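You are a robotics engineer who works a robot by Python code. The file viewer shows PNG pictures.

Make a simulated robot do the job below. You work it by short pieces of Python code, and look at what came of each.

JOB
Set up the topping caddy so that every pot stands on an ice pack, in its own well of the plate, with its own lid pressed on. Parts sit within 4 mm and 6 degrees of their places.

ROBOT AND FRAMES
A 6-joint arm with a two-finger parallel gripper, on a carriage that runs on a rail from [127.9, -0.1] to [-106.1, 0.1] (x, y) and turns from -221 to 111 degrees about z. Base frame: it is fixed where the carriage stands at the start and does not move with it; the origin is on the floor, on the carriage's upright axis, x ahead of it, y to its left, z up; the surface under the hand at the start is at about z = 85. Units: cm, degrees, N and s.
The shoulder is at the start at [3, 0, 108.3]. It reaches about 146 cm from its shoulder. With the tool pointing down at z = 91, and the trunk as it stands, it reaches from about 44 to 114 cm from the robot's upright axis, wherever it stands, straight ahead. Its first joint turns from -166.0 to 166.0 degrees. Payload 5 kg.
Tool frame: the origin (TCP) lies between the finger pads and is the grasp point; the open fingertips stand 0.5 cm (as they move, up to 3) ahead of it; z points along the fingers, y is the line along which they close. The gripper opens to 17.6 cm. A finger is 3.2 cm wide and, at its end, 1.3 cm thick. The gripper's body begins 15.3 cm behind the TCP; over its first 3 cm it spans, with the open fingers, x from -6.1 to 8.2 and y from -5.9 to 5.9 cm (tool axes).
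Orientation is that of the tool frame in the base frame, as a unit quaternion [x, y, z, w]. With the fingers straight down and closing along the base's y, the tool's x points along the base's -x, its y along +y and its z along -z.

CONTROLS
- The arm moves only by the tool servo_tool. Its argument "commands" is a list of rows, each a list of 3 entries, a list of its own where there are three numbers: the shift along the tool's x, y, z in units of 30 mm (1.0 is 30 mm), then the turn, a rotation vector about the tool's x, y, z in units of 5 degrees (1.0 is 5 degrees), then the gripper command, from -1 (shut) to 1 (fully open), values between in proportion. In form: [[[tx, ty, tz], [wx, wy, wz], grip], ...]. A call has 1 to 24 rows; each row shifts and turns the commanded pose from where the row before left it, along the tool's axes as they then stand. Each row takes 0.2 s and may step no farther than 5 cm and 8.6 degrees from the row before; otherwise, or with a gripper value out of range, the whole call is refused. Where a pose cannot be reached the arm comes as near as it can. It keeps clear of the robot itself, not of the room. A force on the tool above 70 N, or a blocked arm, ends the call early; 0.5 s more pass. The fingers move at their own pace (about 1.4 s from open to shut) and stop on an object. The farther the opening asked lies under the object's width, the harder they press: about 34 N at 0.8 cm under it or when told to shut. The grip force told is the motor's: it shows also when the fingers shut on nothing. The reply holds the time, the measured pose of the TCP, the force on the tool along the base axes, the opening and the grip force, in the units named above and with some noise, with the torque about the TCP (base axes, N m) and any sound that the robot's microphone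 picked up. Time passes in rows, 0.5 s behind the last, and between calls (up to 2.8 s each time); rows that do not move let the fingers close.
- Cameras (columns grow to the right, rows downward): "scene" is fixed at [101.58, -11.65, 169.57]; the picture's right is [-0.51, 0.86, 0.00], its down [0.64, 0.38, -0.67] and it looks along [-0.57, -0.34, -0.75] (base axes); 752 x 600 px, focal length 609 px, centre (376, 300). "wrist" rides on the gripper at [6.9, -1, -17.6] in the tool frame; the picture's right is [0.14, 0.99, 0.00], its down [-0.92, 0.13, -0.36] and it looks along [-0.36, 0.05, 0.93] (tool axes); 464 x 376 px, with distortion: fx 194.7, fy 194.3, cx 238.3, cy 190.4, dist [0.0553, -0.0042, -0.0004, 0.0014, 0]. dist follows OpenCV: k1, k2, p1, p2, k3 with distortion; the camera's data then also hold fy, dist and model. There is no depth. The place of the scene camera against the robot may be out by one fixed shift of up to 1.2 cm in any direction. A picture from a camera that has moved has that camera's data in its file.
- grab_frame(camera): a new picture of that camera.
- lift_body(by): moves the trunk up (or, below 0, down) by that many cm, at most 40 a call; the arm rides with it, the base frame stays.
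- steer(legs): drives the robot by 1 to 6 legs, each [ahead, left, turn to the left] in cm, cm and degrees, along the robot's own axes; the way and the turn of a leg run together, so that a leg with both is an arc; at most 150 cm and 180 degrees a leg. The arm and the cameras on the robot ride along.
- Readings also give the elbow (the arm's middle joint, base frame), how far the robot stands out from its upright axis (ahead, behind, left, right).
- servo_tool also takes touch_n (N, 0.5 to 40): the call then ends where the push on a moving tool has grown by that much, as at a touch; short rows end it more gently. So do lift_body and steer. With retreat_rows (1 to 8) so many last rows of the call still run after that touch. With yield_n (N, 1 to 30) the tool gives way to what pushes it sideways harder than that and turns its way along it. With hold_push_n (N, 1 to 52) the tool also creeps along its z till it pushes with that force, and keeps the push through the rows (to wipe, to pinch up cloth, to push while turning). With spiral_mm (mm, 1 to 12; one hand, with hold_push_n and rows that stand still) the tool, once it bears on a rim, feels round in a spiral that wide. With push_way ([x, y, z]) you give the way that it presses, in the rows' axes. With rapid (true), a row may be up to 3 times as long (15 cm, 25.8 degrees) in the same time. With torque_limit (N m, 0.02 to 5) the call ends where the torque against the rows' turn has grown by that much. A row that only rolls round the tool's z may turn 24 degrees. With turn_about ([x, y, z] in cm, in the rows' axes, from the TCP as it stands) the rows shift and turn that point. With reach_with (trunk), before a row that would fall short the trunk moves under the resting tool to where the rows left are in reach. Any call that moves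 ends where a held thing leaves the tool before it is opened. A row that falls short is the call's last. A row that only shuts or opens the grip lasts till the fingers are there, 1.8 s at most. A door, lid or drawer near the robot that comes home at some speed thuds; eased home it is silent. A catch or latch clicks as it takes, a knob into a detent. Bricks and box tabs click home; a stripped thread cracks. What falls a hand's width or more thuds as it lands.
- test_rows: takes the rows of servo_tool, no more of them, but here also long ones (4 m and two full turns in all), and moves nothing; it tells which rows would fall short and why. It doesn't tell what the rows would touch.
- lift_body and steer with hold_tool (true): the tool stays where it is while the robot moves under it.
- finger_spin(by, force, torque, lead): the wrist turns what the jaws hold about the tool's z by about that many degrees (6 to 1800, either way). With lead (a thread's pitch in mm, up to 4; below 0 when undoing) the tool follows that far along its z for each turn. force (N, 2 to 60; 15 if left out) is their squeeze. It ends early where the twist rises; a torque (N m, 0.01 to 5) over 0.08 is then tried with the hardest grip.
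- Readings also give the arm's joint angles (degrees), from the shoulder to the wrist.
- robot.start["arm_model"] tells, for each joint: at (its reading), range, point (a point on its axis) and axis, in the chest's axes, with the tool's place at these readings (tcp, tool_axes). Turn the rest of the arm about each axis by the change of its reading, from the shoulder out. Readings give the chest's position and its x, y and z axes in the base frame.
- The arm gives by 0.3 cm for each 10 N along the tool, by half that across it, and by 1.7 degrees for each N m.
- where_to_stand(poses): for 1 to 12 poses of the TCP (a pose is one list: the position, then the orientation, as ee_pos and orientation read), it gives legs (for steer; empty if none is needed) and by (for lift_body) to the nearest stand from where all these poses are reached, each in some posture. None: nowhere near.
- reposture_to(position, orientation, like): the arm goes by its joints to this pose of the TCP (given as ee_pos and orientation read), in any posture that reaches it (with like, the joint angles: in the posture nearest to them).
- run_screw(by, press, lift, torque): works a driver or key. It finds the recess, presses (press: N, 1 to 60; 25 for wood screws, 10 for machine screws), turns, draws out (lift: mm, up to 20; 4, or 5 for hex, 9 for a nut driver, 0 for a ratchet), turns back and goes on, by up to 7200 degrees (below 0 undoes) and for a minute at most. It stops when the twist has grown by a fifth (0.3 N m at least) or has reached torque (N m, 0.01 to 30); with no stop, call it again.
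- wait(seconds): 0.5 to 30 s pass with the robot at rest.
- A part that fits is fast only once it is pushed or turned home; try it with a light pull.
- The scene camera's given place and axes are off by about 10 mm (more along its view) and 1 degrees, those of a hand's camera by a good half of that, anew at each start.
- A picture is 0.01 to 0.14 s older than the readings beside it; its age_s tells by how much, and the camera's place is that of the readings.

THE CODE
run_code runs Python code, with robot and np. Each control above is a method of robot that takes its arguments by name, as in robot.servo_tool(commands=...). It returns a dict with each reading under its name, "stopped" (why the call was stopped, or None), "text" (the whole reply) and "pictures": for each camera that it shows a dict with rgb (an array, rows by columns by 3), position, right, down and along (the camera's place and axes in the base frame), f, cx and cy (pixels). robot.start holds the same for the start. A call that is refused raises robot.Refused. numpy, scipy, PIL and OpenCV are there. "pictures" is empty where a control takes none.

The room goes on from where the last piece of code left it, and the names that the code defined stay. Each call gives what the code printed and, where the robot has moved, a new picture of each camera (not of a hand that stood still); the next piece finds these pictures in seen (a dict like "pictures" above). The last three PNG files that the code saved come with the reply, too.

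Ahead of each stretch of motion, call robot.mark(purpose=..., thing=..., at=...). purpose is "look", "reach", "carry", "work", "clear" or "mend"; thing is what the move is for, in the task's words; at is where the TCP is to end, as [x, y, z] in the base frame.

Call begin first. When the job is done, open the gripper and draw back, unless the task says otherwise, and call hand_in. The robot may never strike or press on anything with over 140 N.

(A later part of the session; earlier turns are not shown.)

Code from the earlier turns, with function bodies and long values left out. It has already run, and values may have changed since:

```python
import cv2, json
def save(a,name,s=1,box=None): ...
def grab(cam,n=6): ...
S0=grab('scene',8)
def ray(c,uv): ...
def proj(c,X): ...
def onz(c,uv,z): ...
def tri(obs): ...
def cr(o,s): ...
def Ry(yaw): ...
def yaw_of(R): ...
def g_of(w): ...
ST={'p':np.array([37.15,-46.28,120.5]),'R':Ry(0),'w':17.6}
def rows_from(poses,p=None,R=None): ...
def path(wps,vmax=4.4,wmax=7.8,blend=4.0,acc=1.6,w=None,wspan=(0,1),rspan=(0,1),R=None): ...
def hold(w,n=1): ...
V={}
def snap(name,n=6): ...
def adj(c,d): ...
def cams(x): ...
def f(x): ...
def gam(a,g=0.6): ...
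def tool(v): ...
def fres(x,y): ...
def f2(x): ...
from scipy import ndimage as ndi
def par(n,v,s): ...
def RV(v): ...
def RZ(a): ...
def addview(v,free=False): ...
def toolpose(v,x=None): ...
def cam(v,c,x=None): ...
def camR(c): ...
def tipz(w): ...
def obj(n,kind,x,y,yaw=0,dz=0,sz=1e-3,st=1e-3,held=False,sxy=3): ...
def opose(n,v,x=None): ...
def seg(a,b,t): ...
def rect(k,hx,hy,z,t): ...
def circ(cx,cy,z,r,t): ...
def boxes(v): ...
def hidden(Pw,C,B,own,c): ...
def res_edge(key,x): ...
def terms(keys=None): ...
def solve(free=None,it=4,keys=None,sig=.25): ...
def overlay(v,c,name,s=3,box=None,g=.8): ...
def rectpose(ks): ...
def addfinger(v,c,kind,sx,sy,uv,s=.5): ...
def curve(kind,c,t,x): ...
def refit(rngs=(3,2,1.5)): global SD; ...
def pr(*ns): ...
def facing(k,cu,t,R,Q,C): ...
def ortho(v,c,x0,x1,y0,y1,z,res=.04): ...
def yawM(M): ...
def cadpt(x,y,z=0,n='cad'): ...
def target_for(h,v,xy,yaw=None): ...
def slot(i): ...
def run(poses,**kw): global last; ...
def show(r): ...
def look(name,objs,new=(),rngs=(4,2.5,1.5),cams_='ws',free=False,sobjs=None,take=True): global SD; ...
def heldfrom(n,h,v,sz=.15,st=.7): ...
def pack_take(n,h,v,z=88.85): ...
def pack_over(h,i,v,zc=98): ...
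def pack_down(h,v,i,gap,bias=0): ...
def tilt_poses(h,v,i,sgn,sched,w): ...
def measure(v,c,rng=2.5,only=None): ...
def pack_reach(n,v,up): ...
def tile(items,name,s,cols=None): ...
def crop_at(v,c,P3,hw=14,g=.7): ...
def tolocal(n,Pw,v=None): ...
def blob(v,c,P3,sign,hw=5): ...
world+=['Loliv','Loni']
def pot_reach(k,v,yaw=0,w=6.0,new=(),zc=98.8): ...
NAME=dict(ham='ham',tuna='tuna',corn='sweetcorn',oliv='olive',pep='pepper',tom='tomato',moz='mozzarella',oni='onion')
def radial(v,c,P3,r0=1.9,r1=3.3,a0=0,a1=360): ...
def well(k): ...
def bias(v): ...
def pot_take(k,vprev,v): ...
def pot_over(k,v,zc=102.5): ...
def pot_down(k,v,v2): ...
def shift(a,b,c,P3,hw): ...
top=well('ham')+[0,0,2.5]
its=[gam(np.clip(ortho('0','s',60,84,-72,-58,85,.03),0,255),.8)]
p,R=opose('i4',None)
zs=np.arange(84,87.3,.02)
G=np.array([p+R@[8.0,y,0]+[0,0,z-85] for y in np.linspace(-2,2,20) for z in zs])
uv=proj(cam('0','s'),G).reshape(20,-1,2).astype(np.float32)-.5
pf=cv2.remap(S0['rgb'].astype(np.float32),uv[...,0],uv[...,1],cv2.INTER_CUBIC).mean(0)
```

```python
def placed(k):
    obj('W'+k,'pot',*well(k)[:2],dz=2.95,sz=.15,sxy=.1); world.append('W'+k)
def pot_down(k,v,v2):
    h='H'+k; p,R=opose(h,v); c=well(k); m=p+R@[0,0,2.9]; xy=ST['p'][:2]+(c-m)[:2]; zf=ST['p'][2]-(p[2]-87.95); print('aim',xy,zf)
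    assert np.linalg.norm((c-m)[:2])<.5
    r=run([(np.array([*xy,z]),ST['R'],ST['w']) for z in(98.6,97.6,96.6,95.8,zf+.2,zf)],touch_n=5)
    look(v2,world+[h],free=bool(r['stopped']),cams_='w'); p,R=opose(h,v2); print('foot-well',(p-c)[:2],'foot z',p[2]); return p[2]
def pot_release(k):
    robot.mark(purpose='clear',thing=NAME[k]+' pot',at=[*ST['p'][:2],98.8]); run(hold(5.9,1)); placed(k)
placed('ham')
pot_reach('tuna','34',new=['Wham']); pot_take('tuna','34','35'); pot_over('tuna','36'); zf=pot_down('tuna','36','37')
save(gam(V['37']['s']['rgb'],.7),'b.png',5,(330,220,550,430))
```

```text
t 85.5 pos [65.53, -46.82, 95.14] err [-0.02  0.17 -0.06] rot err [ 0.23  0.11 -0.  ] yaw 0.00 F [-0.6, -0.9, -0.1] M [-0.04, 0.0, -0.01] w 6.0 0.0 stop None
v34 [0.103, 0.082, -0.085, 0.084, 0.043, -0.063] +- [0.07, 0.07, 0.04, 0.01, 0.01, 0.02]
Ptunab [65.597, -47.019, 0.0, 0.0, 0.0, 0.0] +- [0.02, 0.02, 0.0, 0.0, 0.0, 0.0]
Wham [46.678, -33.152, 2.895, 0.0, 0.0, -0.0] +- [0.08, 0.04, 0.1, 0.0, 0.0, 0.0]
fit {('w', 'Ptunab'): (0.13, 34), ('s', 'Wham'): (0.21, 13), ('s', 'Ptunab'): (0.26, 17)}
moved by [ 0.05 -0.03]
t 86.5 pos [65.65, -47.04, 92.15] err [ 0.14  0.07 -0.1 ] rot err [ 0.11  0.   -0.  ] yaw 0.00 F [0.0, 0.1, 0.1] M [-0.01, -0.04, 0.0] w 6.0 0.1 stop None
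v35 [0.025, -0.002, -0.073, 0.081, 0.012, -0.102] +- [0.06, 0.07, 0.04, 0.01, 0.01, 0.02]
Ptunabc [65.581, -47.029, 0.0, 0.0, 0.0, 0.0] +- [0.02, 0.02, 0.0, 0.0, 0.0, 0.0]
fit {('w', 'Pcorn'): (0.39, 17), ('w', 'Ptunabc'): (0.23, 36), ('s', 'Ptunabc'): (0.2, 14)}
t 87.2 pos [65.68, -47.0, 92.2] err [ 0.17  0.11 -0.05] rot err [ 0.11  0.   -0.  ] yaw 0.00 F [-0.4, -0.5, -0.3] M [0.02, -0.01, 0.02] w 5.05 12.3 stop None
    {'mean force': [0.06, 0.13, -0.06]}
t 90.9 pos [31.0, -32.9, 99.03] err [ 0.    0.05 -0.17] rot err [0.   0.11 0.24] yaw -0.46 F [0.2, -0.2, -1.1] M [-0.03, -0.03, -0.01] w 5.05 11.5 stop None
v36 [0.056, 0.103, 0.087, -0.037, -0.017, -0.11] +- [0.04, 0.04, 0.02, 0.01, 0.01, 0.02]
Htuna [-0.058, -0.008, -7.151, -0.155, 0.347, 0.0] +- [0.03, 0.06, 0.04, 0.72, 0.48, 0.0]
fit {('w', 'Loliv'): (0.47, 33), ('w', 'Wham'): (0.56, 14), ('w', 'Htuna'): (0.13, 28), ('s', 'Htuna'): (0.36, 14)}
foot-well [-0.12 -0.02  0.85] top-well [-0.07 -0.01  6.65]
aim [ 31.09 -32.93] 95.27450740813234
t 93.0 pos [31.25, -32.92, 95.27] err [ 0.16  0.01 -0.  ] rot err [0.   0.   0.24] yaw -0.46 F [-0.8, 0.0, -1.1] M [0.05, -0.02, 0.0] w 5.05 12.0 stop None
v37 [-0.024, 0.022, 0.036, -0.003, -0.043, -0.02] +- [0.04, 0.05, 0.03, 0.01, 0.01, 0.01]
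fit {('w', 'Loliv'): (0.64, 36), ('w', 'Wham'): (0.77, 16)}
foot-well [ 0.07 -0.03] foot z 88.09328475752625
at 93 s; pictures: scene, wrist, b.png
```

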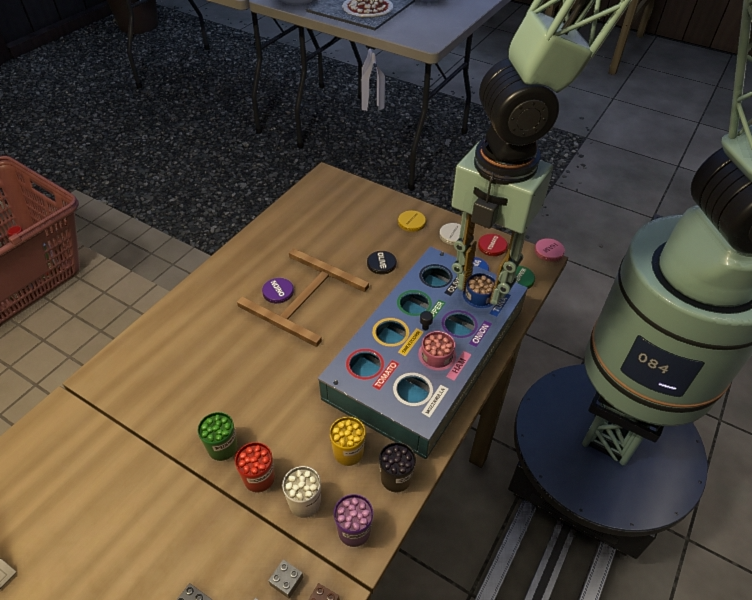

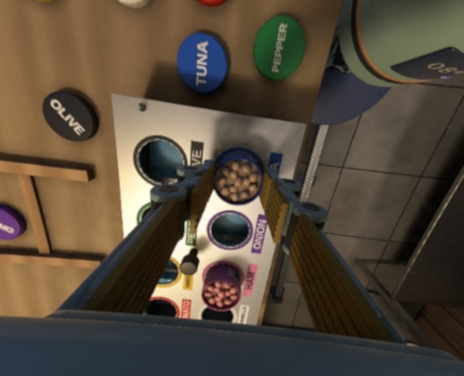

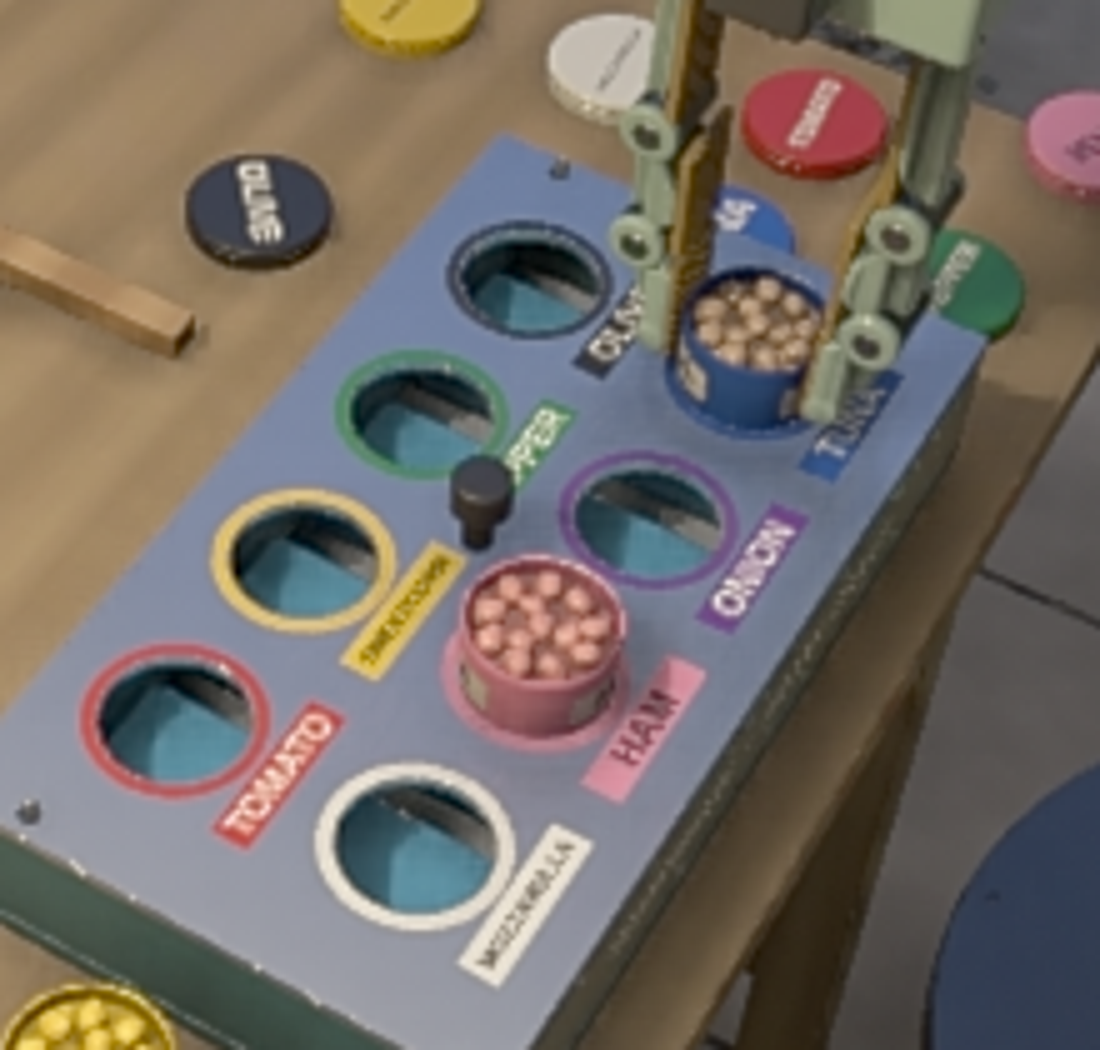

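```python
def pot_down(k,v,v2):
    h='H'+k; p,R=opose(h,v); c=well(k); m=p+R@[0,0,2.9]; xy=ST['p'][:2]+.7*(c-m)[:2]; zf=ST['p'][2]-(p[2]-87.87); print('aim',xy,zf)
    assert np.linalg.norm((c-m)[:2])<.5
    r=run([(np.array([*xy,z]),ST['R'],ST['w']) for z in(98.6,97.6,96.6,95.8,zf+.2,zf)],touch_n=6)
    look(v2,world+[h],free=bool(r['stopped']),cams_='w'); p,R=opose(h,v2); print('foot-well',(p-c)[:2],'foot z',p[2]); return p[2]
def pot_release(k,zf):
    assert zf<88.25
    robot.mark(purpose='clear',thing=NAME[k]+' pot',at=[*ST['p'][:2],98.8])
    q=ST['p']-[0,0,max(0,zf-87.95)]; run(([(q,ST['R'],ST['w'])] if zf>88.03 else [])+[((q if zf>88.03 else ST['p'].copy()),ST['R'],5.9)]); placed(k)
vn=[38]
def nv(): vn[0]+=1; return str(vn[0]-1)
def pot_cycle(k,prev):
    a,b,c,d=nv(),nv(),nv(),nv()
    pot_reach(k,a,new=['W'+prev],w=5.95); pot_take(k,a,b); pot_over(k,c); z=pot_down(k,c,d)
    save(gam(V[d]['s']['rgb'],.7),'b.png',4,(310,220,550,450)); return z
pot_release('tuna',zf); zf=pot_cycle('corn','tuna')
```

```text
t 93.7 pos [31.17, -32.93, 95.24] err [ 0.08 -0.    0.11] rot err [0.   0.   0.24] yaw -0.46 F [-0.3, -0.2, -0.3] M [0.03, 0.01, -0.02] w 5.89 0.3 stop None
t 96.6 pos [66.05, -37.46, 95.17] err [ 0.11  0.13 -0.03] rot err [-0.    0.23 -0.11] yaw -0.11 F [-0.8, -0.9, 0.0] M [-0.03, -0.04, 0.02] w 5.86 0.1 stop None
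v38 [-0.005, 0.038, -0.123, 0.082, 0.038, -0.015] +- [0.09, 0.07, 0.04, 0.01, 0.01, 0.02]
Pcornb [65.97, -37.634, -0.0, -0.0, -0.0, 0.0] +- [0.02, 0.02, 0.0, 0.0, 0.0, 0.0]
Wtuna [31.014, -32.953, 2.945, 0.0, 0.0, -0.0] +- [0.08, 0.04, 0.09, 0.0, 0.0, 0.0]
fit {('w', 'Ppep'): (0.59, 6), ('w', 'Pcornb'): (0.17, 35), ('s', 'Wtuna'): (0.09, 11), ('s', 'Pcornb'): (0.29, 18)}
moved by [ 0.03 -0.04]
t 97.6 pos [66.02, -37.65, 92.22] err [ 0.15  0.06 -0.03] rot err [-0.11  0.11 -0.23] yaw -0.23 F [0.2, 0.2, 1.0] M [-0.02, 0.01, 0.02] w 5.91 0.1 stop None
v39 [-0.048, -0.11, -0.03, 0.073, 0.037, 0.033] +- [0.09, 0.06, 0.04, 0.01, 0.01, 0.01]
Pcornbc [65.965, -37.636, -0.0, 0.0, -0.0, -0.0] +- [0.02, 0.02, 0.0, 0.0, 0.0, 0.0]
fit {('w', 'Pcornbc'): (0.21, 37), ('s', 'Pcornbc'): (0.32, 14)}
t 98.3 pos [66.01, -37.67, 92.19] err [ 0.14  0.04 -0.06] rot err [-0.11  0.11 -0.23] yaw -0.23 F [-0.6, -0.7, -0.6] M [0.01, -0.03, -0.01] w 5.06 13.2 stop None
    {'mean force': [-0.02, -0.12, 0.45]}
t 101.0 pos [46.55, -41.97, 99.04] err [ 0.06 -0.03 -0.16] rot err [0.   0.23 0.24] yaw -0.46 F [1.1, 0.3, -1.7] M [-0.05, -0.01, -0.04] w 5.06 12.9 stop None
v40 [0.054, 0.182, -0.032, 0.057, -0.027, -0.009] +- [0.04, 0.06, 0.03, 0.01, 0.01, 0.01]
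Hcorn [0.015, 0.07, -7.339, 0.825, 0.301, 0.0] +- [0.03, 0.06, 0.04, 0.63, 0.41, 0.0]
fit {('w', 'Pmoz'): (0.41, 6), ('w', 'Loliv'): (0.85, 12), ('w', 'Wham'): (0.36, 12), ('w', 'Wtuna'): (0.82, 11), ('w', 'Hcorn'): (0.12, 27), ('s', 'Hcorn'): (0.33, 12)}
foot-well [-0.    0.06  0.76] top-well [ 0.05 -0.03  6.56]
aim [ 46.47 -41.95] 95.26826776618964
t 103.5 pos [46.56, -42.03, 95.21] err [ 0.09 -0.08 -0.06] rot err [0.12 0.23 0.24] yaw -0.46 F [-0.4, -0.2, 0.4] M [-0.03, 0.01, 0.0] w 5.06 13.0 stop stopped in row 6: the force on the tool changed by as much as was asked; the commanded pose now lies on the row's line, as far along as the tool got
v41 [-0.121, -0.099, -0.165, -0.001, -0.001, 0.088] +- [0.04, 0.05, 0.03, 0.01, 0.01, 0.01]
fit {('w', 'Pmoz'): (0.39, 6), ('w', 'Wham'): (0.62, 13), ('w', 'Wtuna'): (1.18, 6), ('w', 'Hcorn'): (0.36, 23)}
foot-well [-0.06  0.02] foot z 87.9667510719137
at 104 s; pictures: scene, wrist, b.png
```

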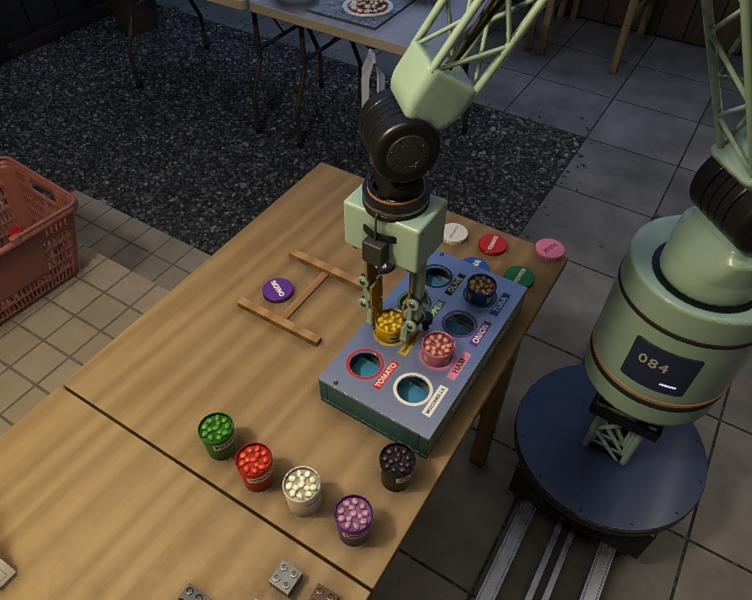

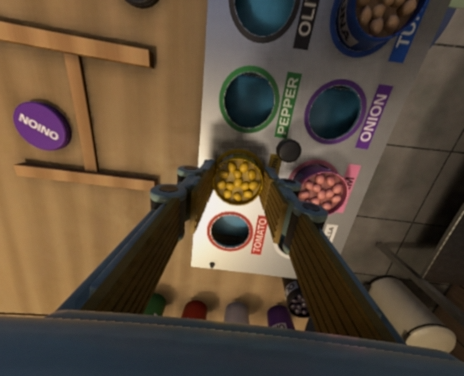

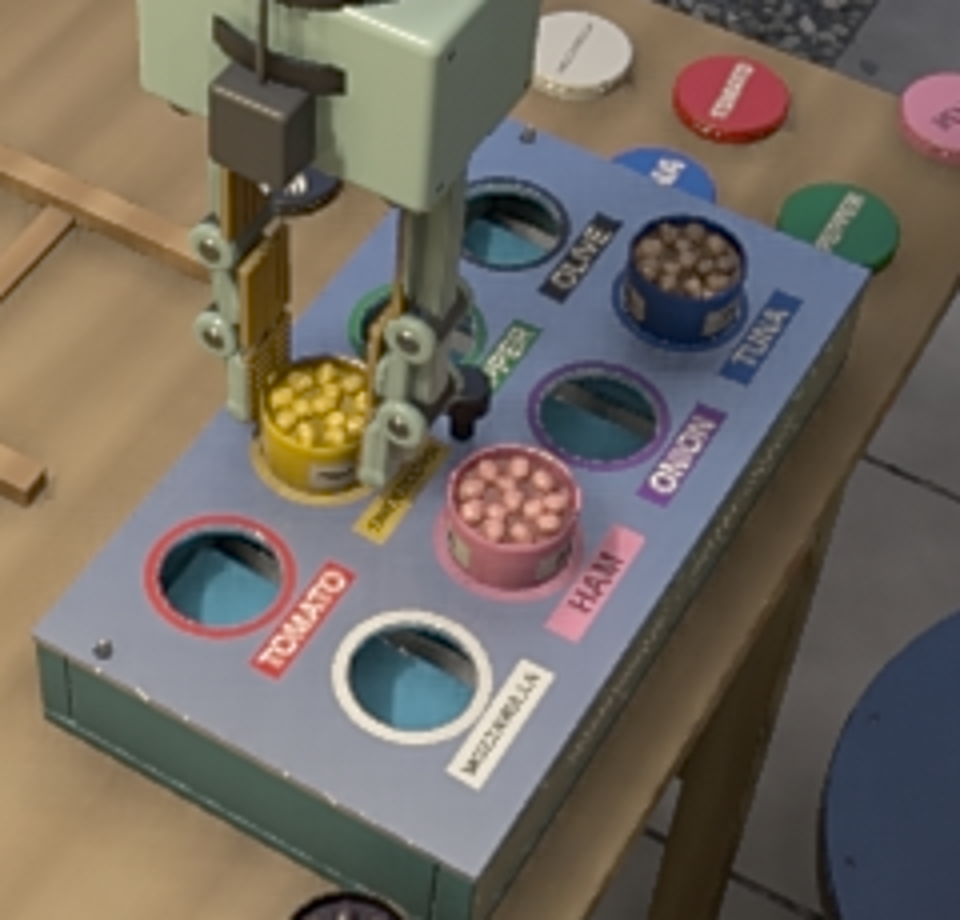

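```python
pot_release('corn',zf); zf=pot_cycle('oliv','corn')
```

```text
t 104.3 pos [46.55, -42.03, 95.22] err [ 0.08 -0.08 -0.05] rot err [0.12 0.23 0.24] yaw -0.46 F [0.0, 0.0, 0.0] M [0.02, 0.0, 0.0] w 5.84 0.0 stop None
    {'mean force': [0.21, -0.1, 0.02]}
t 106.6 pos [65.73, -29.31, 95.22] err [-0.04  0.04  0.02] rot err [-0.11  0.11 -0.11] yaw -0.11 F [-0.1, -0.1, 0.6] M [-0.04, -0.02, 0.01] w 5.84 0.0 stop None
v42 [-0.092, 0.076, -0.142, 0.062, -0.06, -0.039] +- [0.07, 0.07, 0.04, 0.01, 0.01, 0.02]
Polivb [65.758, -29.354, 0.0, -0.0, -0.0, 0.0] +- [0.02, 0.02, 0.0, 0.0, 0.0, 0.0]
Wcorn [46.531, -41.94, 2.95, 0.0, 0.0, 0.0] +- [0.1, 0.1, 0.15, 0.0, 0.0, 0.0]
fit {('w', 'Ppep'): (0.4, 21), ('w', 'Polivb'): (0.14, 34), ('s', 'Polivb'): (0.14, 20)}
moved by [-0.02 -0.  ]
t 107.7 pos [65.65, -29.37, 92.24] err [-0.05 -0.07 -0.01] rot err [ 0.   -0.11 -0.11] yaw -0.11 F [-0.2, 0.2, 0.0] M [-0.03, -0.02, 0.04] w 5.84 0.1 stop None
v43 [-0.091, -0.036, -0.137, 0.03, 0.025, -0.039] +- [0.06, 0.06, 0.03, 0.01, 0.01, 0.02]
Polivbc [65.77, -29.342, 0.0, -0.0, -0.0, 0.0] +- [0.02, 0.02, 0.0, 0.0, 0.0, 0.0]
fit {('w', 'Polivbc'): (0.16, 31), ('s', 'Polivbc'): (0.14, 15)}
t 108.7 pos [65.67, -29.24, 92.18] err [-0.03  0.06 -0.07] rot err [ 0.   -0.11  0.23] yaw 0.23 F [0.3, 0.8, 0.4] M [0.0, 0.04, 0.02] w 5.08 13.0 stop None
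    {'mean force': [-0.18, -0.07, 0.51]}
t 112.2 pos [30.76, -41.63, 99.23] err [-0.03  0.04  0.03] rot err [0.   0.   0.47] yaw -0.23 F [0.2, 0.3, -0.4] M [-0.05, -0.03, 0.0] w 5.08 12.9 stop None
v44 [0.102, 0.005, 0.202, -0.036, 0.031, -0.012] +- [0.05, 0.04, 0.02, 0.01, 0.01, 0.01]
Holiv [0.066, -0.045, -7.143, -0.564, -0.224, 0.0] +- [0.04, 0.07, 0.04, 0.75, 0.48, 0.0]
fit {('w', 'Loliv'): (0.38, 30), ('w', 'Wtuna'): (0.52, 9), ('w', 'Holiv'): (0.18, 26), ('s', 'Holiv'): (0.31, 12)}
foot-well [-0.1   0.07  1.03] top-well [-0.12  0.12  6.83]
aim [ 30.87 -41.73] 95.0124718801865
t 114.7 pos [30.83, -41.66, 95.22] err [-0.04  0.07  0.  ] rot err [ 0.11 -0.    0.01] yaw -0.69 F [-1.1, 0.1, -0.9] M [0.01, -0.02, 0.04] w 5.08 13.0 stop stopped in row 6: the force on the tool changed by as much as was asked; the commanded pose now lies on the row's line, as far along as the tool got
v45 [-0.09, -0.145, -0.147, 0.0, -0.042, -0.029] +- [0.05, 0.04, 0.02, 0.01, 0.01, 0.01]
fit {('w', 'Ltom'): (0.63, 10), ('w', 'Loliv'): (0.56, 35), ('w', 'Wtuna'): (0.45, 13)}
foot-well [ 0.05 -0.02] foot z 88.04241036585043
at 115 s; pictures: scene, wrist, b.png
```

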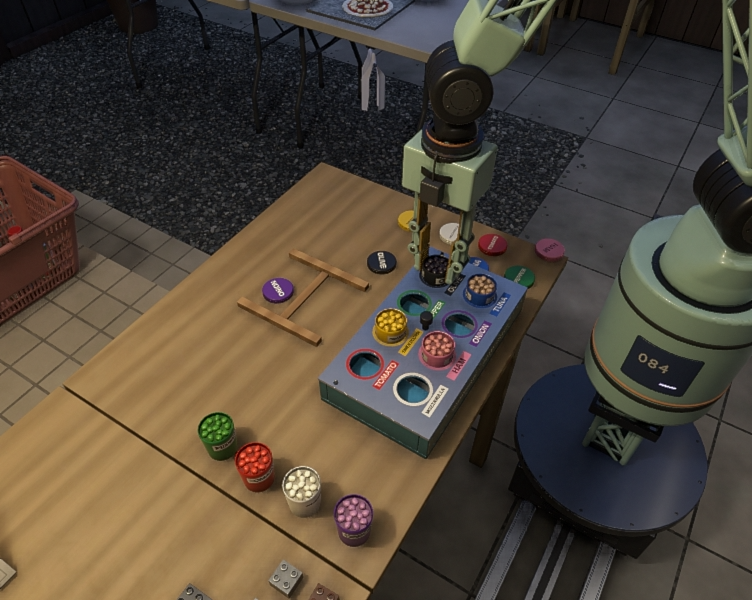

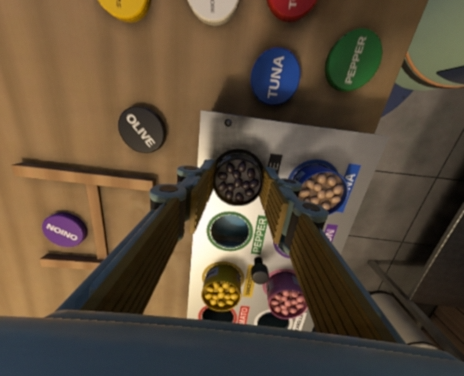

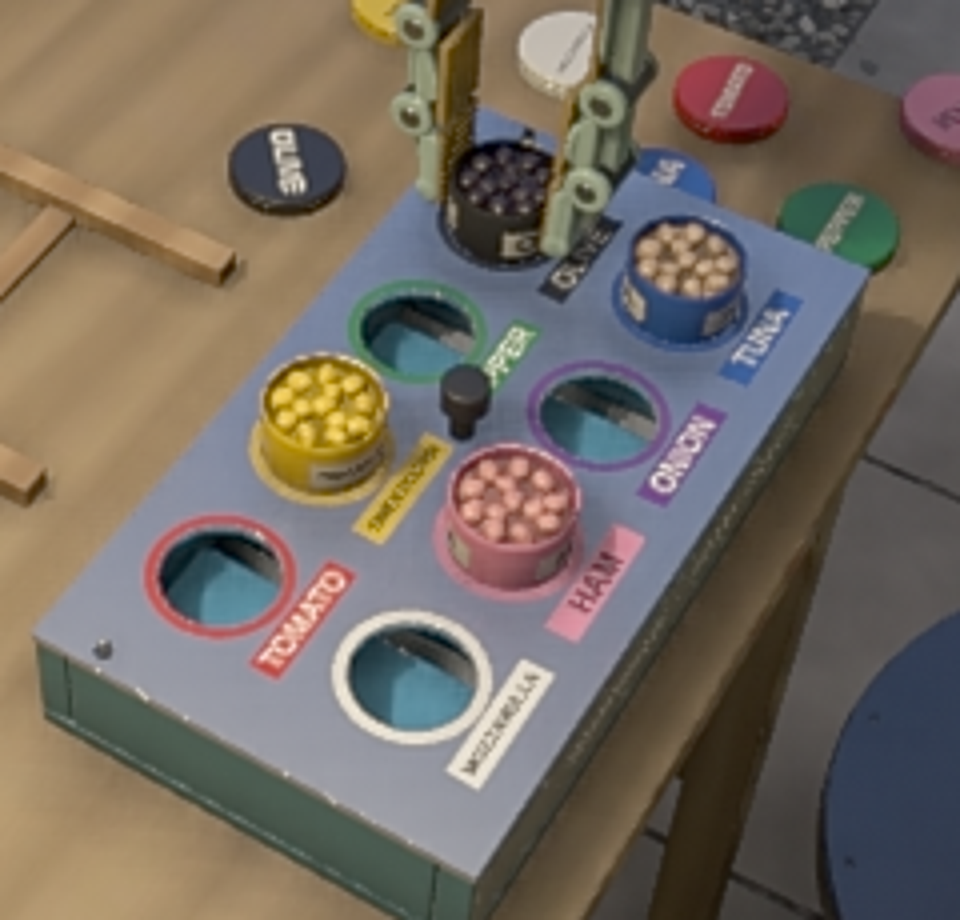

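```python
pot_release('oliv',min(zf,88.0)); zf=pot_cycle('pep','oliv')
```

```text
t 115.5 pos [30.83, -41.66, 95.22] err [-0.04  0.07  0.  ] rot err [ 0.11 -0.    0.01] yaw -0.69 F [-0.1, -0.4, 0.2] M [-0.03, 0.02, 0.01] w 5.89 0.0 stop None
    {'mean force': [0.04, 0.26, 0.0]}
t 118.7 pos [75.57, -54.33, 95.32] err [0.03 0.09 0.12] rot err [-0.11  0.34  0.23] yaw 0.23 F [-1.1, 0.6, -0.9] M [0.02, -0.02, -0.05] w 5.89 0.0 stop None
v46 [-0.009, -0.037, -0.08, 0.059, 0.02, 0.044] +- [0.08, 0.1, 0.07, 0.02, 0.02, 0.03]
Ppepb [75.514, -54.415, -0.0, 0.0, -0.0, 0.0] +- [0.02, 0.02, 0.0, 0.0, 0.0, 0.0]
Woliv [30.882, -41.73, 2.973, -0.0, -0.0, 0.0] +- [0.08, 0.05, 0.09, 0.0, 0.0, 0.0]
fit {('w', 'Ptom'): (0.45, 13), ('w', 'Ppepb'): (0.2, 34), ('s', 'Woliv'): (0.13, 10), ('s', 'Ppepb'): (0.15, 16)}
moved by [-0.03  0.01]
t 119.7 pos [75.62, -54.42, 92.33] err [0.17 0.04 0.08] rot err [-0.11  0.11  0.11] yaw 0.11 F [-0.6, -0.3, 0.2] M [-0.01, -0.03, 0.0] w 5.89 0.0 stop None
v47 [-0.121, 0.011, -0.046, 0.032, 0.023, -0.048] +- [0.09, 0.1, 0.08, 0.02, 0.02, 0.03]
Ppepbc [75.536, -54.431, -0.0, 0.0, -0.0, -0.0] +- [0.02, 0.02, 0.0, 0.0, 0.0, 0.0]
fit {('w', 'Pmoz'): (0.39, 31), ('w', 'Poni'): (0.52, 9), ('w', 'Ppepbc'): (0.27, 36), ('s', 'Ppepbc'): (0.17, 13)}
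t 120.6 pos [75.62, -54.42, 92.33] err [0.17 0.04 0.08] rot err [-0.11  0.11  0.11] yaw 0.11 F [0.7, -0.8, -0.3] M [0.03, -0.01, -0.01] w 5.1 14.0 stop None
    {'mean force': [0.05, -0.14, -0.09]}
t 124.3 pos [38.69, -41.76, 99.06] err [ 0.05  0.07 -0.14] rot err [0.   0.   0.47] yaw -0.23 F [-0.2, 2.1, -1.5] M [-0.09, -0.07, -0.04] w 5.1 13.9 stop None
v48 [0.034, 0.047, 0.186, 0.009, -0.009, 0.011] +- [0.04, 0.04, 0.03, 0.01, 0.01, 0.01]
Hpep [0.014, 0.002, -7.295, 0.015, -0.149, -0.0] +- [0.04, 0.06, 0.04, 0.63, 0.49, 0.0]
fit {('w', 'Lpep'): (1.09, 13), ('w', 'Ltuna'): (0.75, 17), ('w', 'Loliv'): (0.59, 36), ('w', 'Wtuna'): (0.42, 27), ('w', 'Woliv'): (0.52, 31), ('w', 'Hpep'): (0.27, 26), ('s', 'Hpep'): (0.28, 13)}
foot-well [-0.04  0.03  0.84] top-well [-0.05  0.03  6.64]
aim [ 38.67 -41.85] 95.1916075356144
t 126.7 pos [38.71, -41.86, 95.3] err [ 0.04 -0.01  0.  ] rot err [0.   0.   0.47] yaw -0.23 F [0.1, -0.7, 0.1] M [0.01, 0.0, 0.0] w 5.1 13.3 stop stopped in row 6: the force on the tool changed by as much as was asked; the commanded pose now lies on the row's line, as far along as the tool got
v49 [-0.066, -0.072, -0.081, -0.074, -0.044, -0.002] +- [0.04, 0.04, 0.02, 0.01, 0.01, 0.01]
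fit {('w', 'Ltuna'): (1.19, 7), ('w', 'Loliv'): (0.58, 36), ('w', 'Loni'): (0.41, 32), ('w', 'Wtuna'): (0.51, 25), ('w', 'Hpep'): (0.36, 22)}
foot-well [-0.02 -0.05] foot z 87.99556709343707
at 127 s; pictures: scene, wrist, b.png
```

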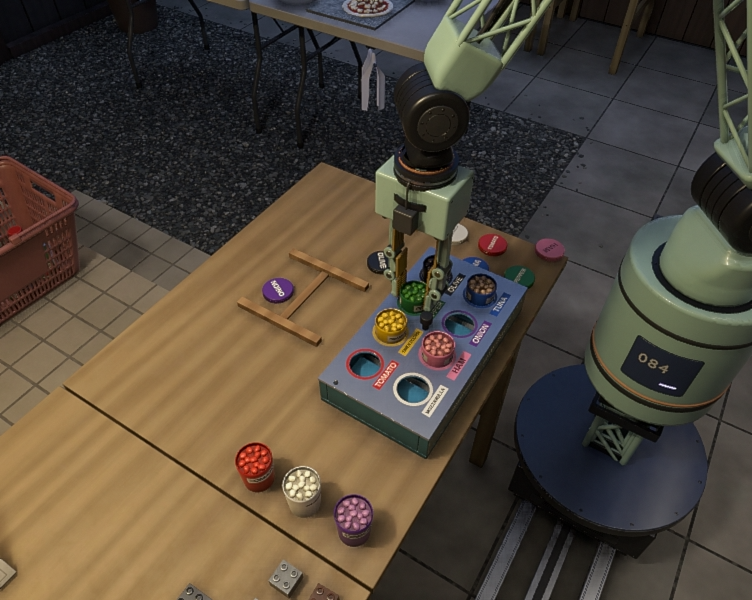

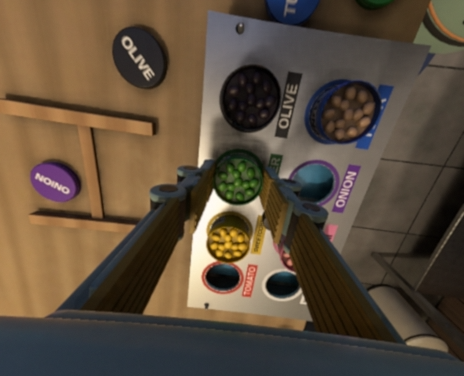

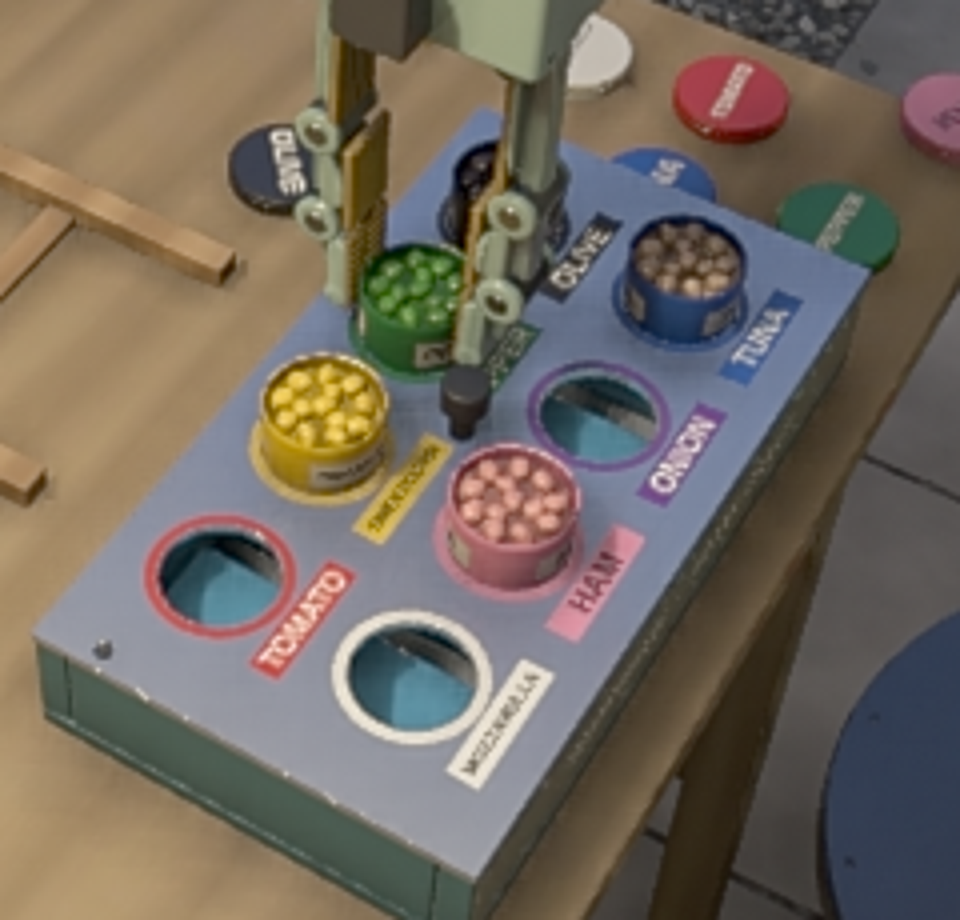

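```python
pot_release('pep',min(zf,88.0)); zf=pot_cycle('tom','pep')
```

```text
t 127.5 pos [38.7, -42.01, 95.32] err [ 0.03 -0.16  0.02] rot err [-0.11  0.12 -0.1 ] yaw -0.80 F [-0.3, 0.2, 0.6] M [0.0, 0.02, -0.02] w 5.87 0.0 stop None
    {'mean force': [0.2, -0.08, -0.43]}
t 130.5 pos [76.49, -46.48, 95.33] err [-0.01 -0.02  0.13] rot err [ 0.    0.   -0.11] yaw -0.11 F [0.1, -0.7, 0.0] M [0.0, 0.04, 0.0] w 5.87 0.1 stop None
v50 [0.095, 0.039, -0.031, -0.006, 0.035, 0.076] +- [0.09, 0.1, 0.08, 0.02, 0.02, 0.03]
Ptomb [76.5, -46.498, 0.0, -0.0, -0.0, -0.0] +- [0.02, 0.02, 0.0, 0.0, 0.0, 0.0]
Wpep [38.745, -41.926, 2.968, 0.0, 0.0, -0.0] +- [0.08, 0.05, 0.09, 0.0, 0.0, 0.0]
fit {('w', 'Pmoz'): (0.42, 17), ('w', 'Ptomb'): (0.14, 33), ('s', 'Wpep'): (0.22, 11), ('s', 'Ptomb'): (0.17, 17)}
moved by [-0.   -0.04]
t 131.5 pos [76.62, -46.4, 92.36] err [0.12 0.12 0.11] rot err [ 0.    0.   -0.11] yaw -0.11 F [0.4, 0.3, -0.3] M [-0.03, -0.04, 0.01] w 5.87 0.1 stop None
v51 [0.05, -0.001, -0.032, 0.014, 0.061, 0.039] +- [0.09, 0.11, 0.09, 0.02, 0.02, 0.03]
Ptombc [76.506, -46.474, 0.0, -0.0, -0.0, -0.0] +- [0.02, 0.02, 0.0, 0.0, 0.0, 0.0]
fit {('w', 'Ptombc'): (0.2, 35), ('s', 'Ptombc'): (0.17, 10)}
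t 132.2 pos [76.57, -46.43, 92.37] err [0.07 0.09 0.12] rot err [ 0.    0.   -0.11] yaw -0.11 F [-0.1, -0.5, 0.2] M [0.0, 0.03, 0.02] w 5.11 13.2 stop None
    {'mean force': [-0.07, 0.09, -0.07]}
t 135.1 pos [54.36, -42.03, 99.31] err [ 0.04 -0.07  0.11] rot err [0.   0.   0.24] yaw -0.46 F [0.3, -0.8, -0.9] M [-0.03, -0.05, 0.0] w 5.11 13.5 stop None
v52 [-0.003, -0.067, 0.021, 0.002, -0.056, 0.045] +- [0.04, 0.06, 0.03, 0.01, 0.01, 0.01]
Htom [0.032, 0.066, -7.339, 0.748, 0.206, 0.0] +- [0.03, 0.05, 0.04, 0.61, 0.41, 0.0]
fit {('w', 'Wham'): (0.36, 27), ('w', 'Wcorn'): (0.46, 35), ('w', 'Wpep'): (0.63, 9), ('w', 'Htom'): (0.16, 28), ('s', 'Htom'): (0.45, 15)}
foot-well [0.02 0.06 0.88] top-well [ 0.03 -0.02  6.68]
aim [ 54.31 -41.97] 95.14135284721738
t 137.5 pos [54.41, -42.02, 95.35] err [ 0.1  -0.05  0.  ] rot err [ 0.11 -0.12  0.24] yaw -0.46 F [0.6, -0.4, 0.2] M [-0.01, 0.0, 0.03] w 5.11 13.4 stop stopped in row 6: the force on the tool changed by as much as was asked; the commanded pose now lies on the row's line, as far along as the tool got
v53 [0.017, -0.037, -0.149, -0.044, -0.048, 0.009] +- [0.04, 0.07, 0.03, 0.01, 0.01, 0.01]
fit {('w', 'Pmoz'): (0.47, 13), ('w', 'Wham'): (0.57, 25), ('w', 'Wcorn'): (0.51, 34)}
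foot-well [0.03 0.06] foot z 88.02551177494344
at 138 s; pictures: scene, wrist, b.png
```

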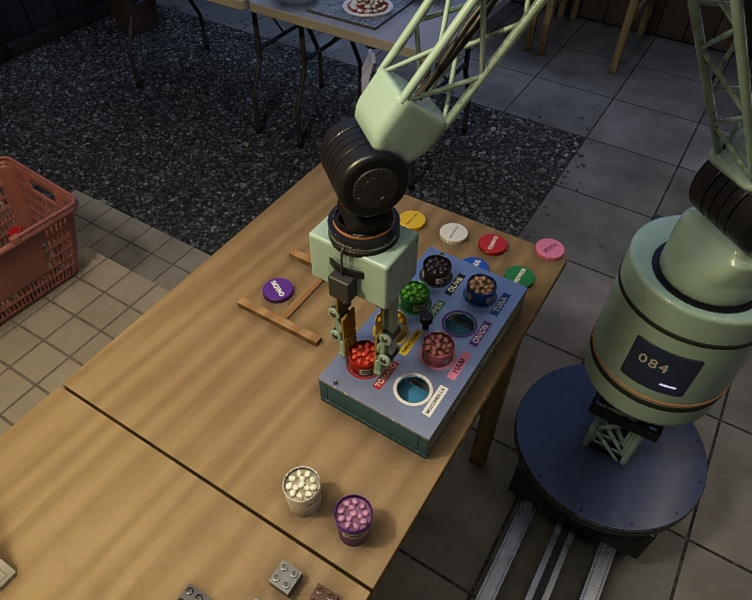

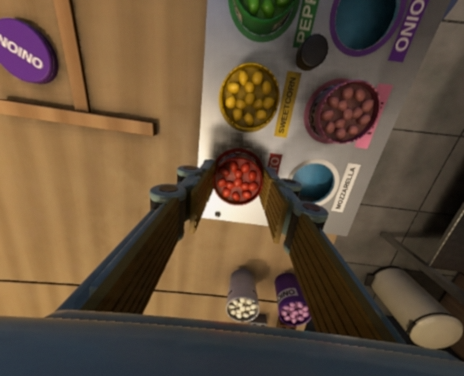

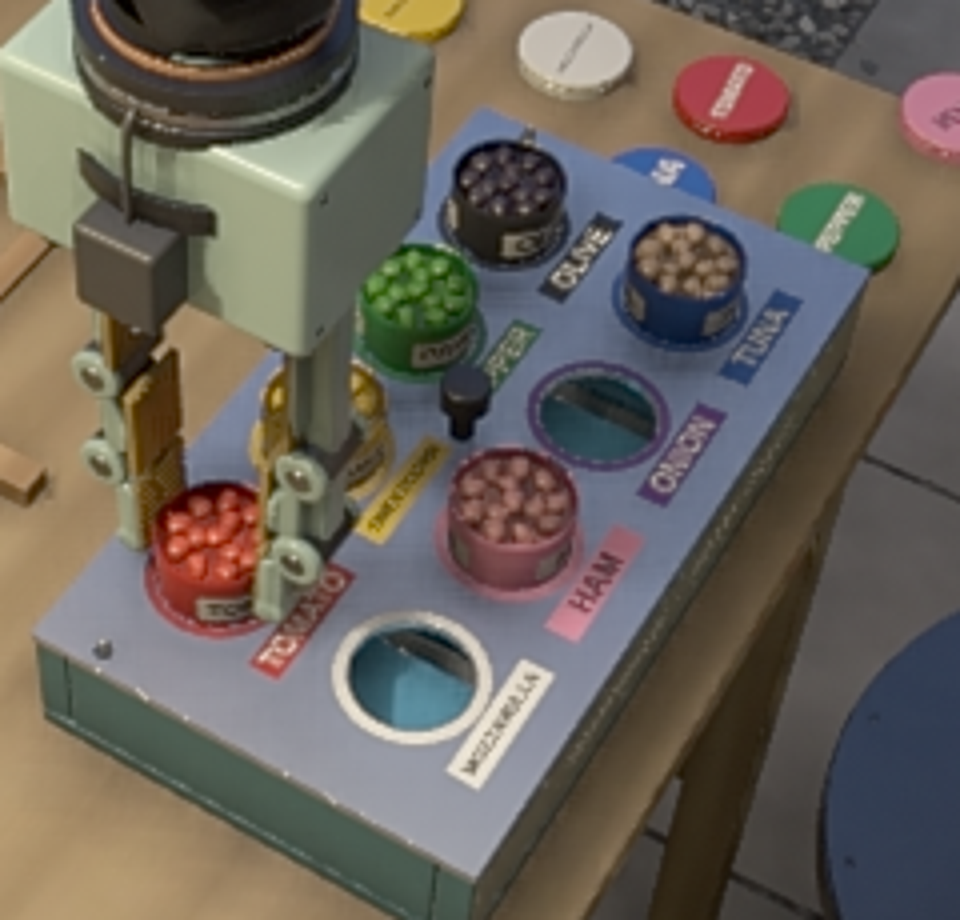

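```python
pot_release('tom',min(zf,88.0)); zf=pot_cycle('moz','tom')
```

```text
t 138.1 pos [54.41, -42.02, 95.35] err [ 0.1  -0.05  0.  ] rot err [ 0.11 -0.12  0.13] yaw -0.57 F [0.3, 0.3, 0.4] M [0.02, 0.01, 0.0] w 5.87 0.0 stop None
    {'mean force': [0.38, 0.23, -0.01]}
t 140.2 pos [76.1, -38.5, 95.32] err [0.1  0.08 0.12] rot err [-0.11 -0.    0.23] yaw 0.23 F [-0.2, -0.1, 0.5] M [-0.03, -0.04, 0.03] w 5.87 0.1 stop None
v54 [0.024, 0.016, 0.006, 0.04, 0.006, 0.036] +- [0.11, 0.1, 0.1, 0.02, 0.02, 0.03]
Pmozb [75.958, -38.545, -0.0, 0.0, -0.0, -0.0] +- [0.02, 0.02, 0.0, 0.0, 0.0, 0.0]
Wtom [54.372, -42.072, 2.941, 0.0, 0.0, -0.0] +- [0.07, 0.07, 0.12, 0.0, 0.0, 0.0]
fit {('w', 'Pmozb'): (0.45, 35), ('s', 'Wtom'): (0.18, 5), ('s', 'Pmozb'): (0.25, 14)}
moved by [-0.05  0.03]
t 141.1 pos [75.8, -38.5, 92.08] err [-0.08  0.07 -0.17] rot err [-0.11 -0.11  0.34] yaw 0.34 F [0.3, -0.1, 0.0] M [0.05, 0.04, 0.02] w 5.87 0.1 stop None
v55 [-0.019, 0.015, 0.004, 0.043, 0.013, 0.028] +- [0.11, 0.11, 0.11, 0.02, 0.02, 0.03]
Pmozbc [75.943, -38.52, -0.0, 0.0, -0.0, -0.0] +- [0.02, 0.03, 0.0, 0.0, 0.0, 0.0]
fit {('w', 'Pmozbc'): (0.37, 37), ('s', 'Pmozbc'): (0.38, 11)}
t 141.9 pos [75.79, -38.5, 92.11] err [-0.09  0.07 -0.14] rot err [-0.11 -0.11  0.34] yaw 0.34 F [-0.3, -0.9, -1.1] M [0.01, -0.02, -0.01] w 5.08 12.1 stop None
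    {'mean force': [-0.04, 0.17, 0.21]}
t 144.7 pos [54.18, -33.24, 99.05] err [-0.18  0.   -0.15] rot err [-0.   -0.23  0.13] yaw -0.57 F [-0.1, -0.4, -0.5] M [0.0, 0.02, 0.0] w 5.08 12.1 stop None
v56 [0.033, 0.028, -0.088, 0.021, -0.001, -0.072] +- [0.09, 0.06, 0.04, 0.01, 0.02, 0.02]
Hmoz [0.059, 0.094, -7.229, 1.021, 0.089, 0.0] +- [0.03, 0.05, 0.04, 0.53, 0.41, 0.0]
fit {('w', 'Wham'): (0.68, 36), ('w', 'Hmoz'): (0.16, 28), ('s', 'Hmoz'): (0.42, 17)}
foot-well [-0.05  0.08  0.8 ] top-well [-0.05 -0.02  6.6 ]
aim [ 54.4  -33.26] 95.21877034579819
t 147.3 pos [54.43, -33.3, 95.2] err [ 0.03 -0.04 -0.02] rot err [-0.   -0.23  0.13] yaw -0.57 F [-0.1, 0.1, 0.7] M [0.01, 0.02, -0.01] w 5.08 12.4 stop stopped in row 6: the force on the tool changed by as much as was asked; the commanded pose now lies on the row's line, as far along as the tool got
v57 [0.029, 0.072, -0.167, -0.041, -0.007, 0.042] +- [0.11, 0.06, 0.04, 0.01, 0.01, 0.01]
fit {('w', 'Wham'): (0.78, 36), ('w', 'Wcorn'): (0.48, 28), ('w', 'Wtom'): (0.59, 15)}
foot-well [-0.04  0.05] foot z 87.98503060227418
at 147 s; pictures: scene, wrist, b.png
```

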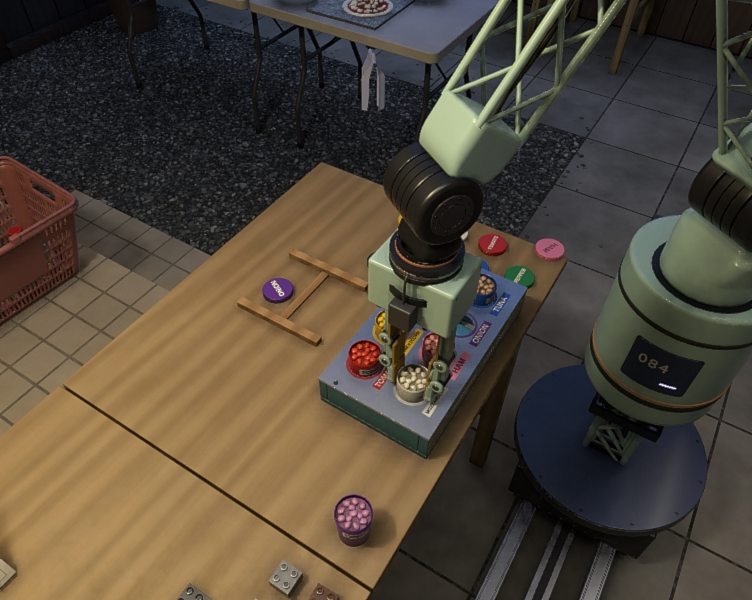

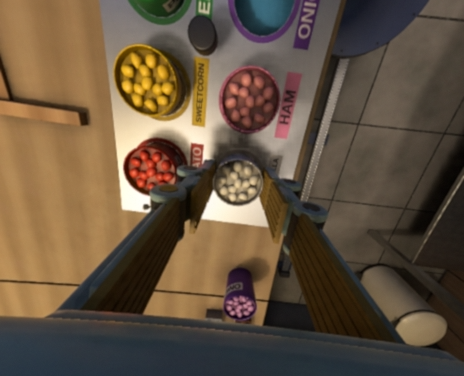

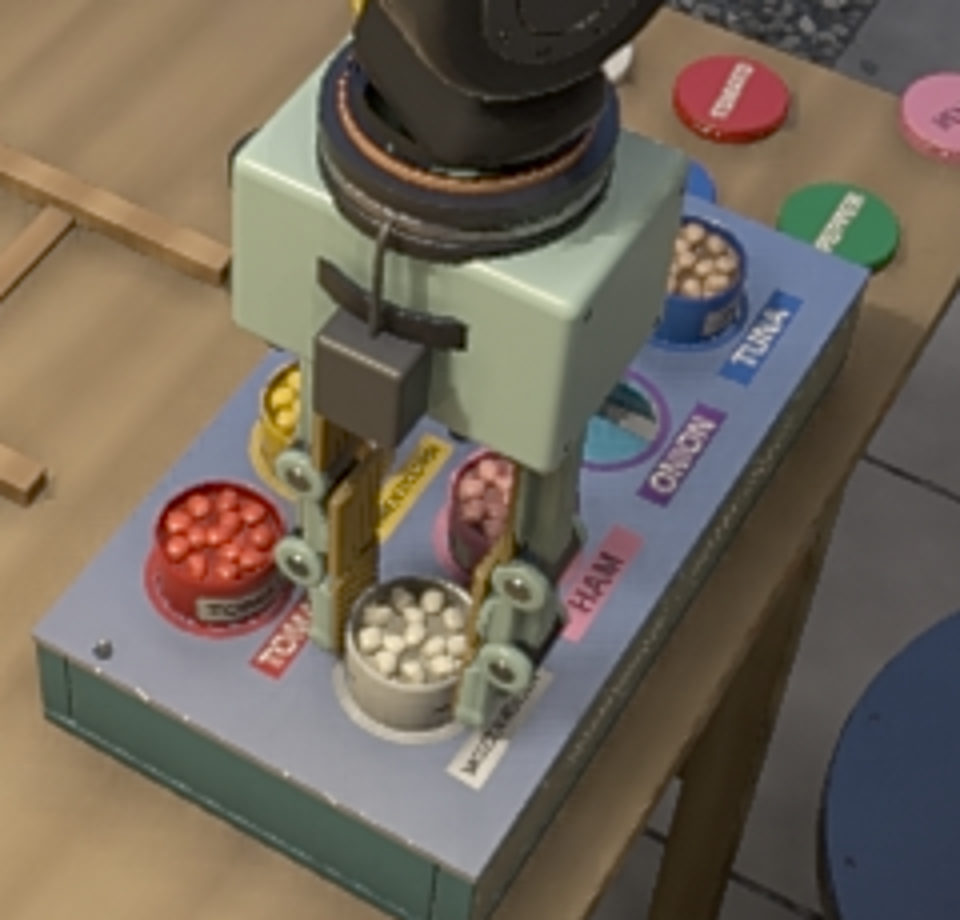

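```python
pot_release('moz',min(zf,88.0)); zf=pot_cycle('oni','moz')
```

```text
t 147.8 pos [54.42, -33.3, 95.2] err [ 0.02 -0.04 -0.02] rot err [-0.   -0.23  0.13] yaw -0.57 F [-0.3, 0.8, 1.2] M [0.02, 0.0, 0.03] w 5.86 0.1 stop None
    {'mean force': [0.0, 0.14, 0.0]}
t 149.9 pos [75.48, -30.22, 95.24] err [-0.14  0.06  0.04] rot err [0.34 0.   0.23] yaw 0.23 F [-0.2, 0.1, 1.0] M [-0.1, 0.01, 0.0] w 5.86 0.0 stop None
v58 [-0.003, -0.009, -0.002, -0.003, -0.007, -0.008] +- [0.12, 0.11, 0.12, 0.02, 0.03, 0.03]
Ponib [75.639, -30.324, 0.0, 0.0, 0.0, 0.0] +- [0.02, 0.02, 0.0, 0.0, 0.0, 0.0]
Wmoz [54.457, -33.226, 2.95, 0.0, 0.0, 0.0] +- [0.1, 0.1, 0.15, 0.0, 0.0, 0.0]
fit {('w', 'Ponib'): (0.38, 33), ('s', 'Ponib'): (0.1, 14)}
moved by [ 0.02 -0.04]
t 151.0 pos [75.66, -30.32, 92.19] err [-0.03  0.04 -0.06] rot err [ 0.34 -0.23  0.23] yaw 0.23 F [0.5, -0.1, -0.7] M [0.03, 0.04, 0.0] w 5.86 0.0 stop None
v59 [-0.007, -0.015, -0.0, -0.004, 0.013, -0.003] +- [0.12, 0.12, 0.12, 0.03, 0.03, 0.04]
Ponibc [75.632, -30.326, 0.0, 0.0, 0.0, 0.0] +- [0.02, 0.03, 0.0, 0.0, 0.0, 0.0]
fit {('w', 'Ponibc'): (0.38, 36), ('s', 'Ponibc'): (0.05, 11)}
t 152.0 pos [75.59, -30.22, 92.46] err [-0.1   0.14  0.21] rot err [ 0.23 -0.23  0.23] yaw 0.23 F [0.3, -1.1, 2.6] M [-0.02, -0.01, -0.03] w 5.03 12.4 stop None
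    {'mean force': [-0.15, 0.06, 0.89]}
t 155.5 pos [38.76, -33.05, 99.23] err [-0.04 -0.04  0.03] rot err [0.12 0.11 0.13] yaw -0.57 F [-0.4, -0.4, -0.2] M [-0.05, -0.04, 0.0] w 5.03 13.2 stop None
v60 [0.02, -0.003, 0.054, -0.058, 0.037, -0.119] +- [0.04, 0.04, 0.03, 0.01, 0.01, 0.01]
Honi [-0.022, 0.021, -7.328, 0.324, -0.457, 0.0] +- [0.04, 0.06, 0.04, 0.65, 0.48, 0.0]
fit {('w', 'Ltuna'): (0.96, 13), ('w', 'Loliv'): (0.61, 36), ('w', 'Wham'): (0.39, 17), ('w', 'Wtuna'): (0.93, 34), ('w', 'Wpep'): (0.36, 14), ('w', 'Honi'): (0.3, 28), ('s', 'Honi'): (0.22, 15)}
foot-well [-0.15  0.08  0.71] top-well [-0.19  0.04  6.51]
aim [ 38.92 -33.06] 95.32739663507807
t 157.5 pos [38.79, -33.24, 95.4] err [-0.13 -0.18  0.07] rot err [ 0.11 -0.    0.13] yaw -0.57 F [1.6, -0.2, 1.3] M [0.0, -0.05, -0.02] w 5.03 12.5 stop None
v61 [0.01, -0.09, -0.004, -0.047, -0.043, 0.003] +- [0.04, 0.04, 0.03, 0.01, 0.01, 0.01]
fit {('w', 'Loliv'): (0.55, 36), ('w', 'Wham'): (0.49, 19), ('w', 'Wtuna'): (0.87, 36), ('w', 'Woliv'): (0.57, 27), ('w', 'Wpep'): (0.67, 14)}
foot-well [-0.   -0.09] foot z 88.01142711763202
at 158 s; pictures: scene, wrist, b.png
```

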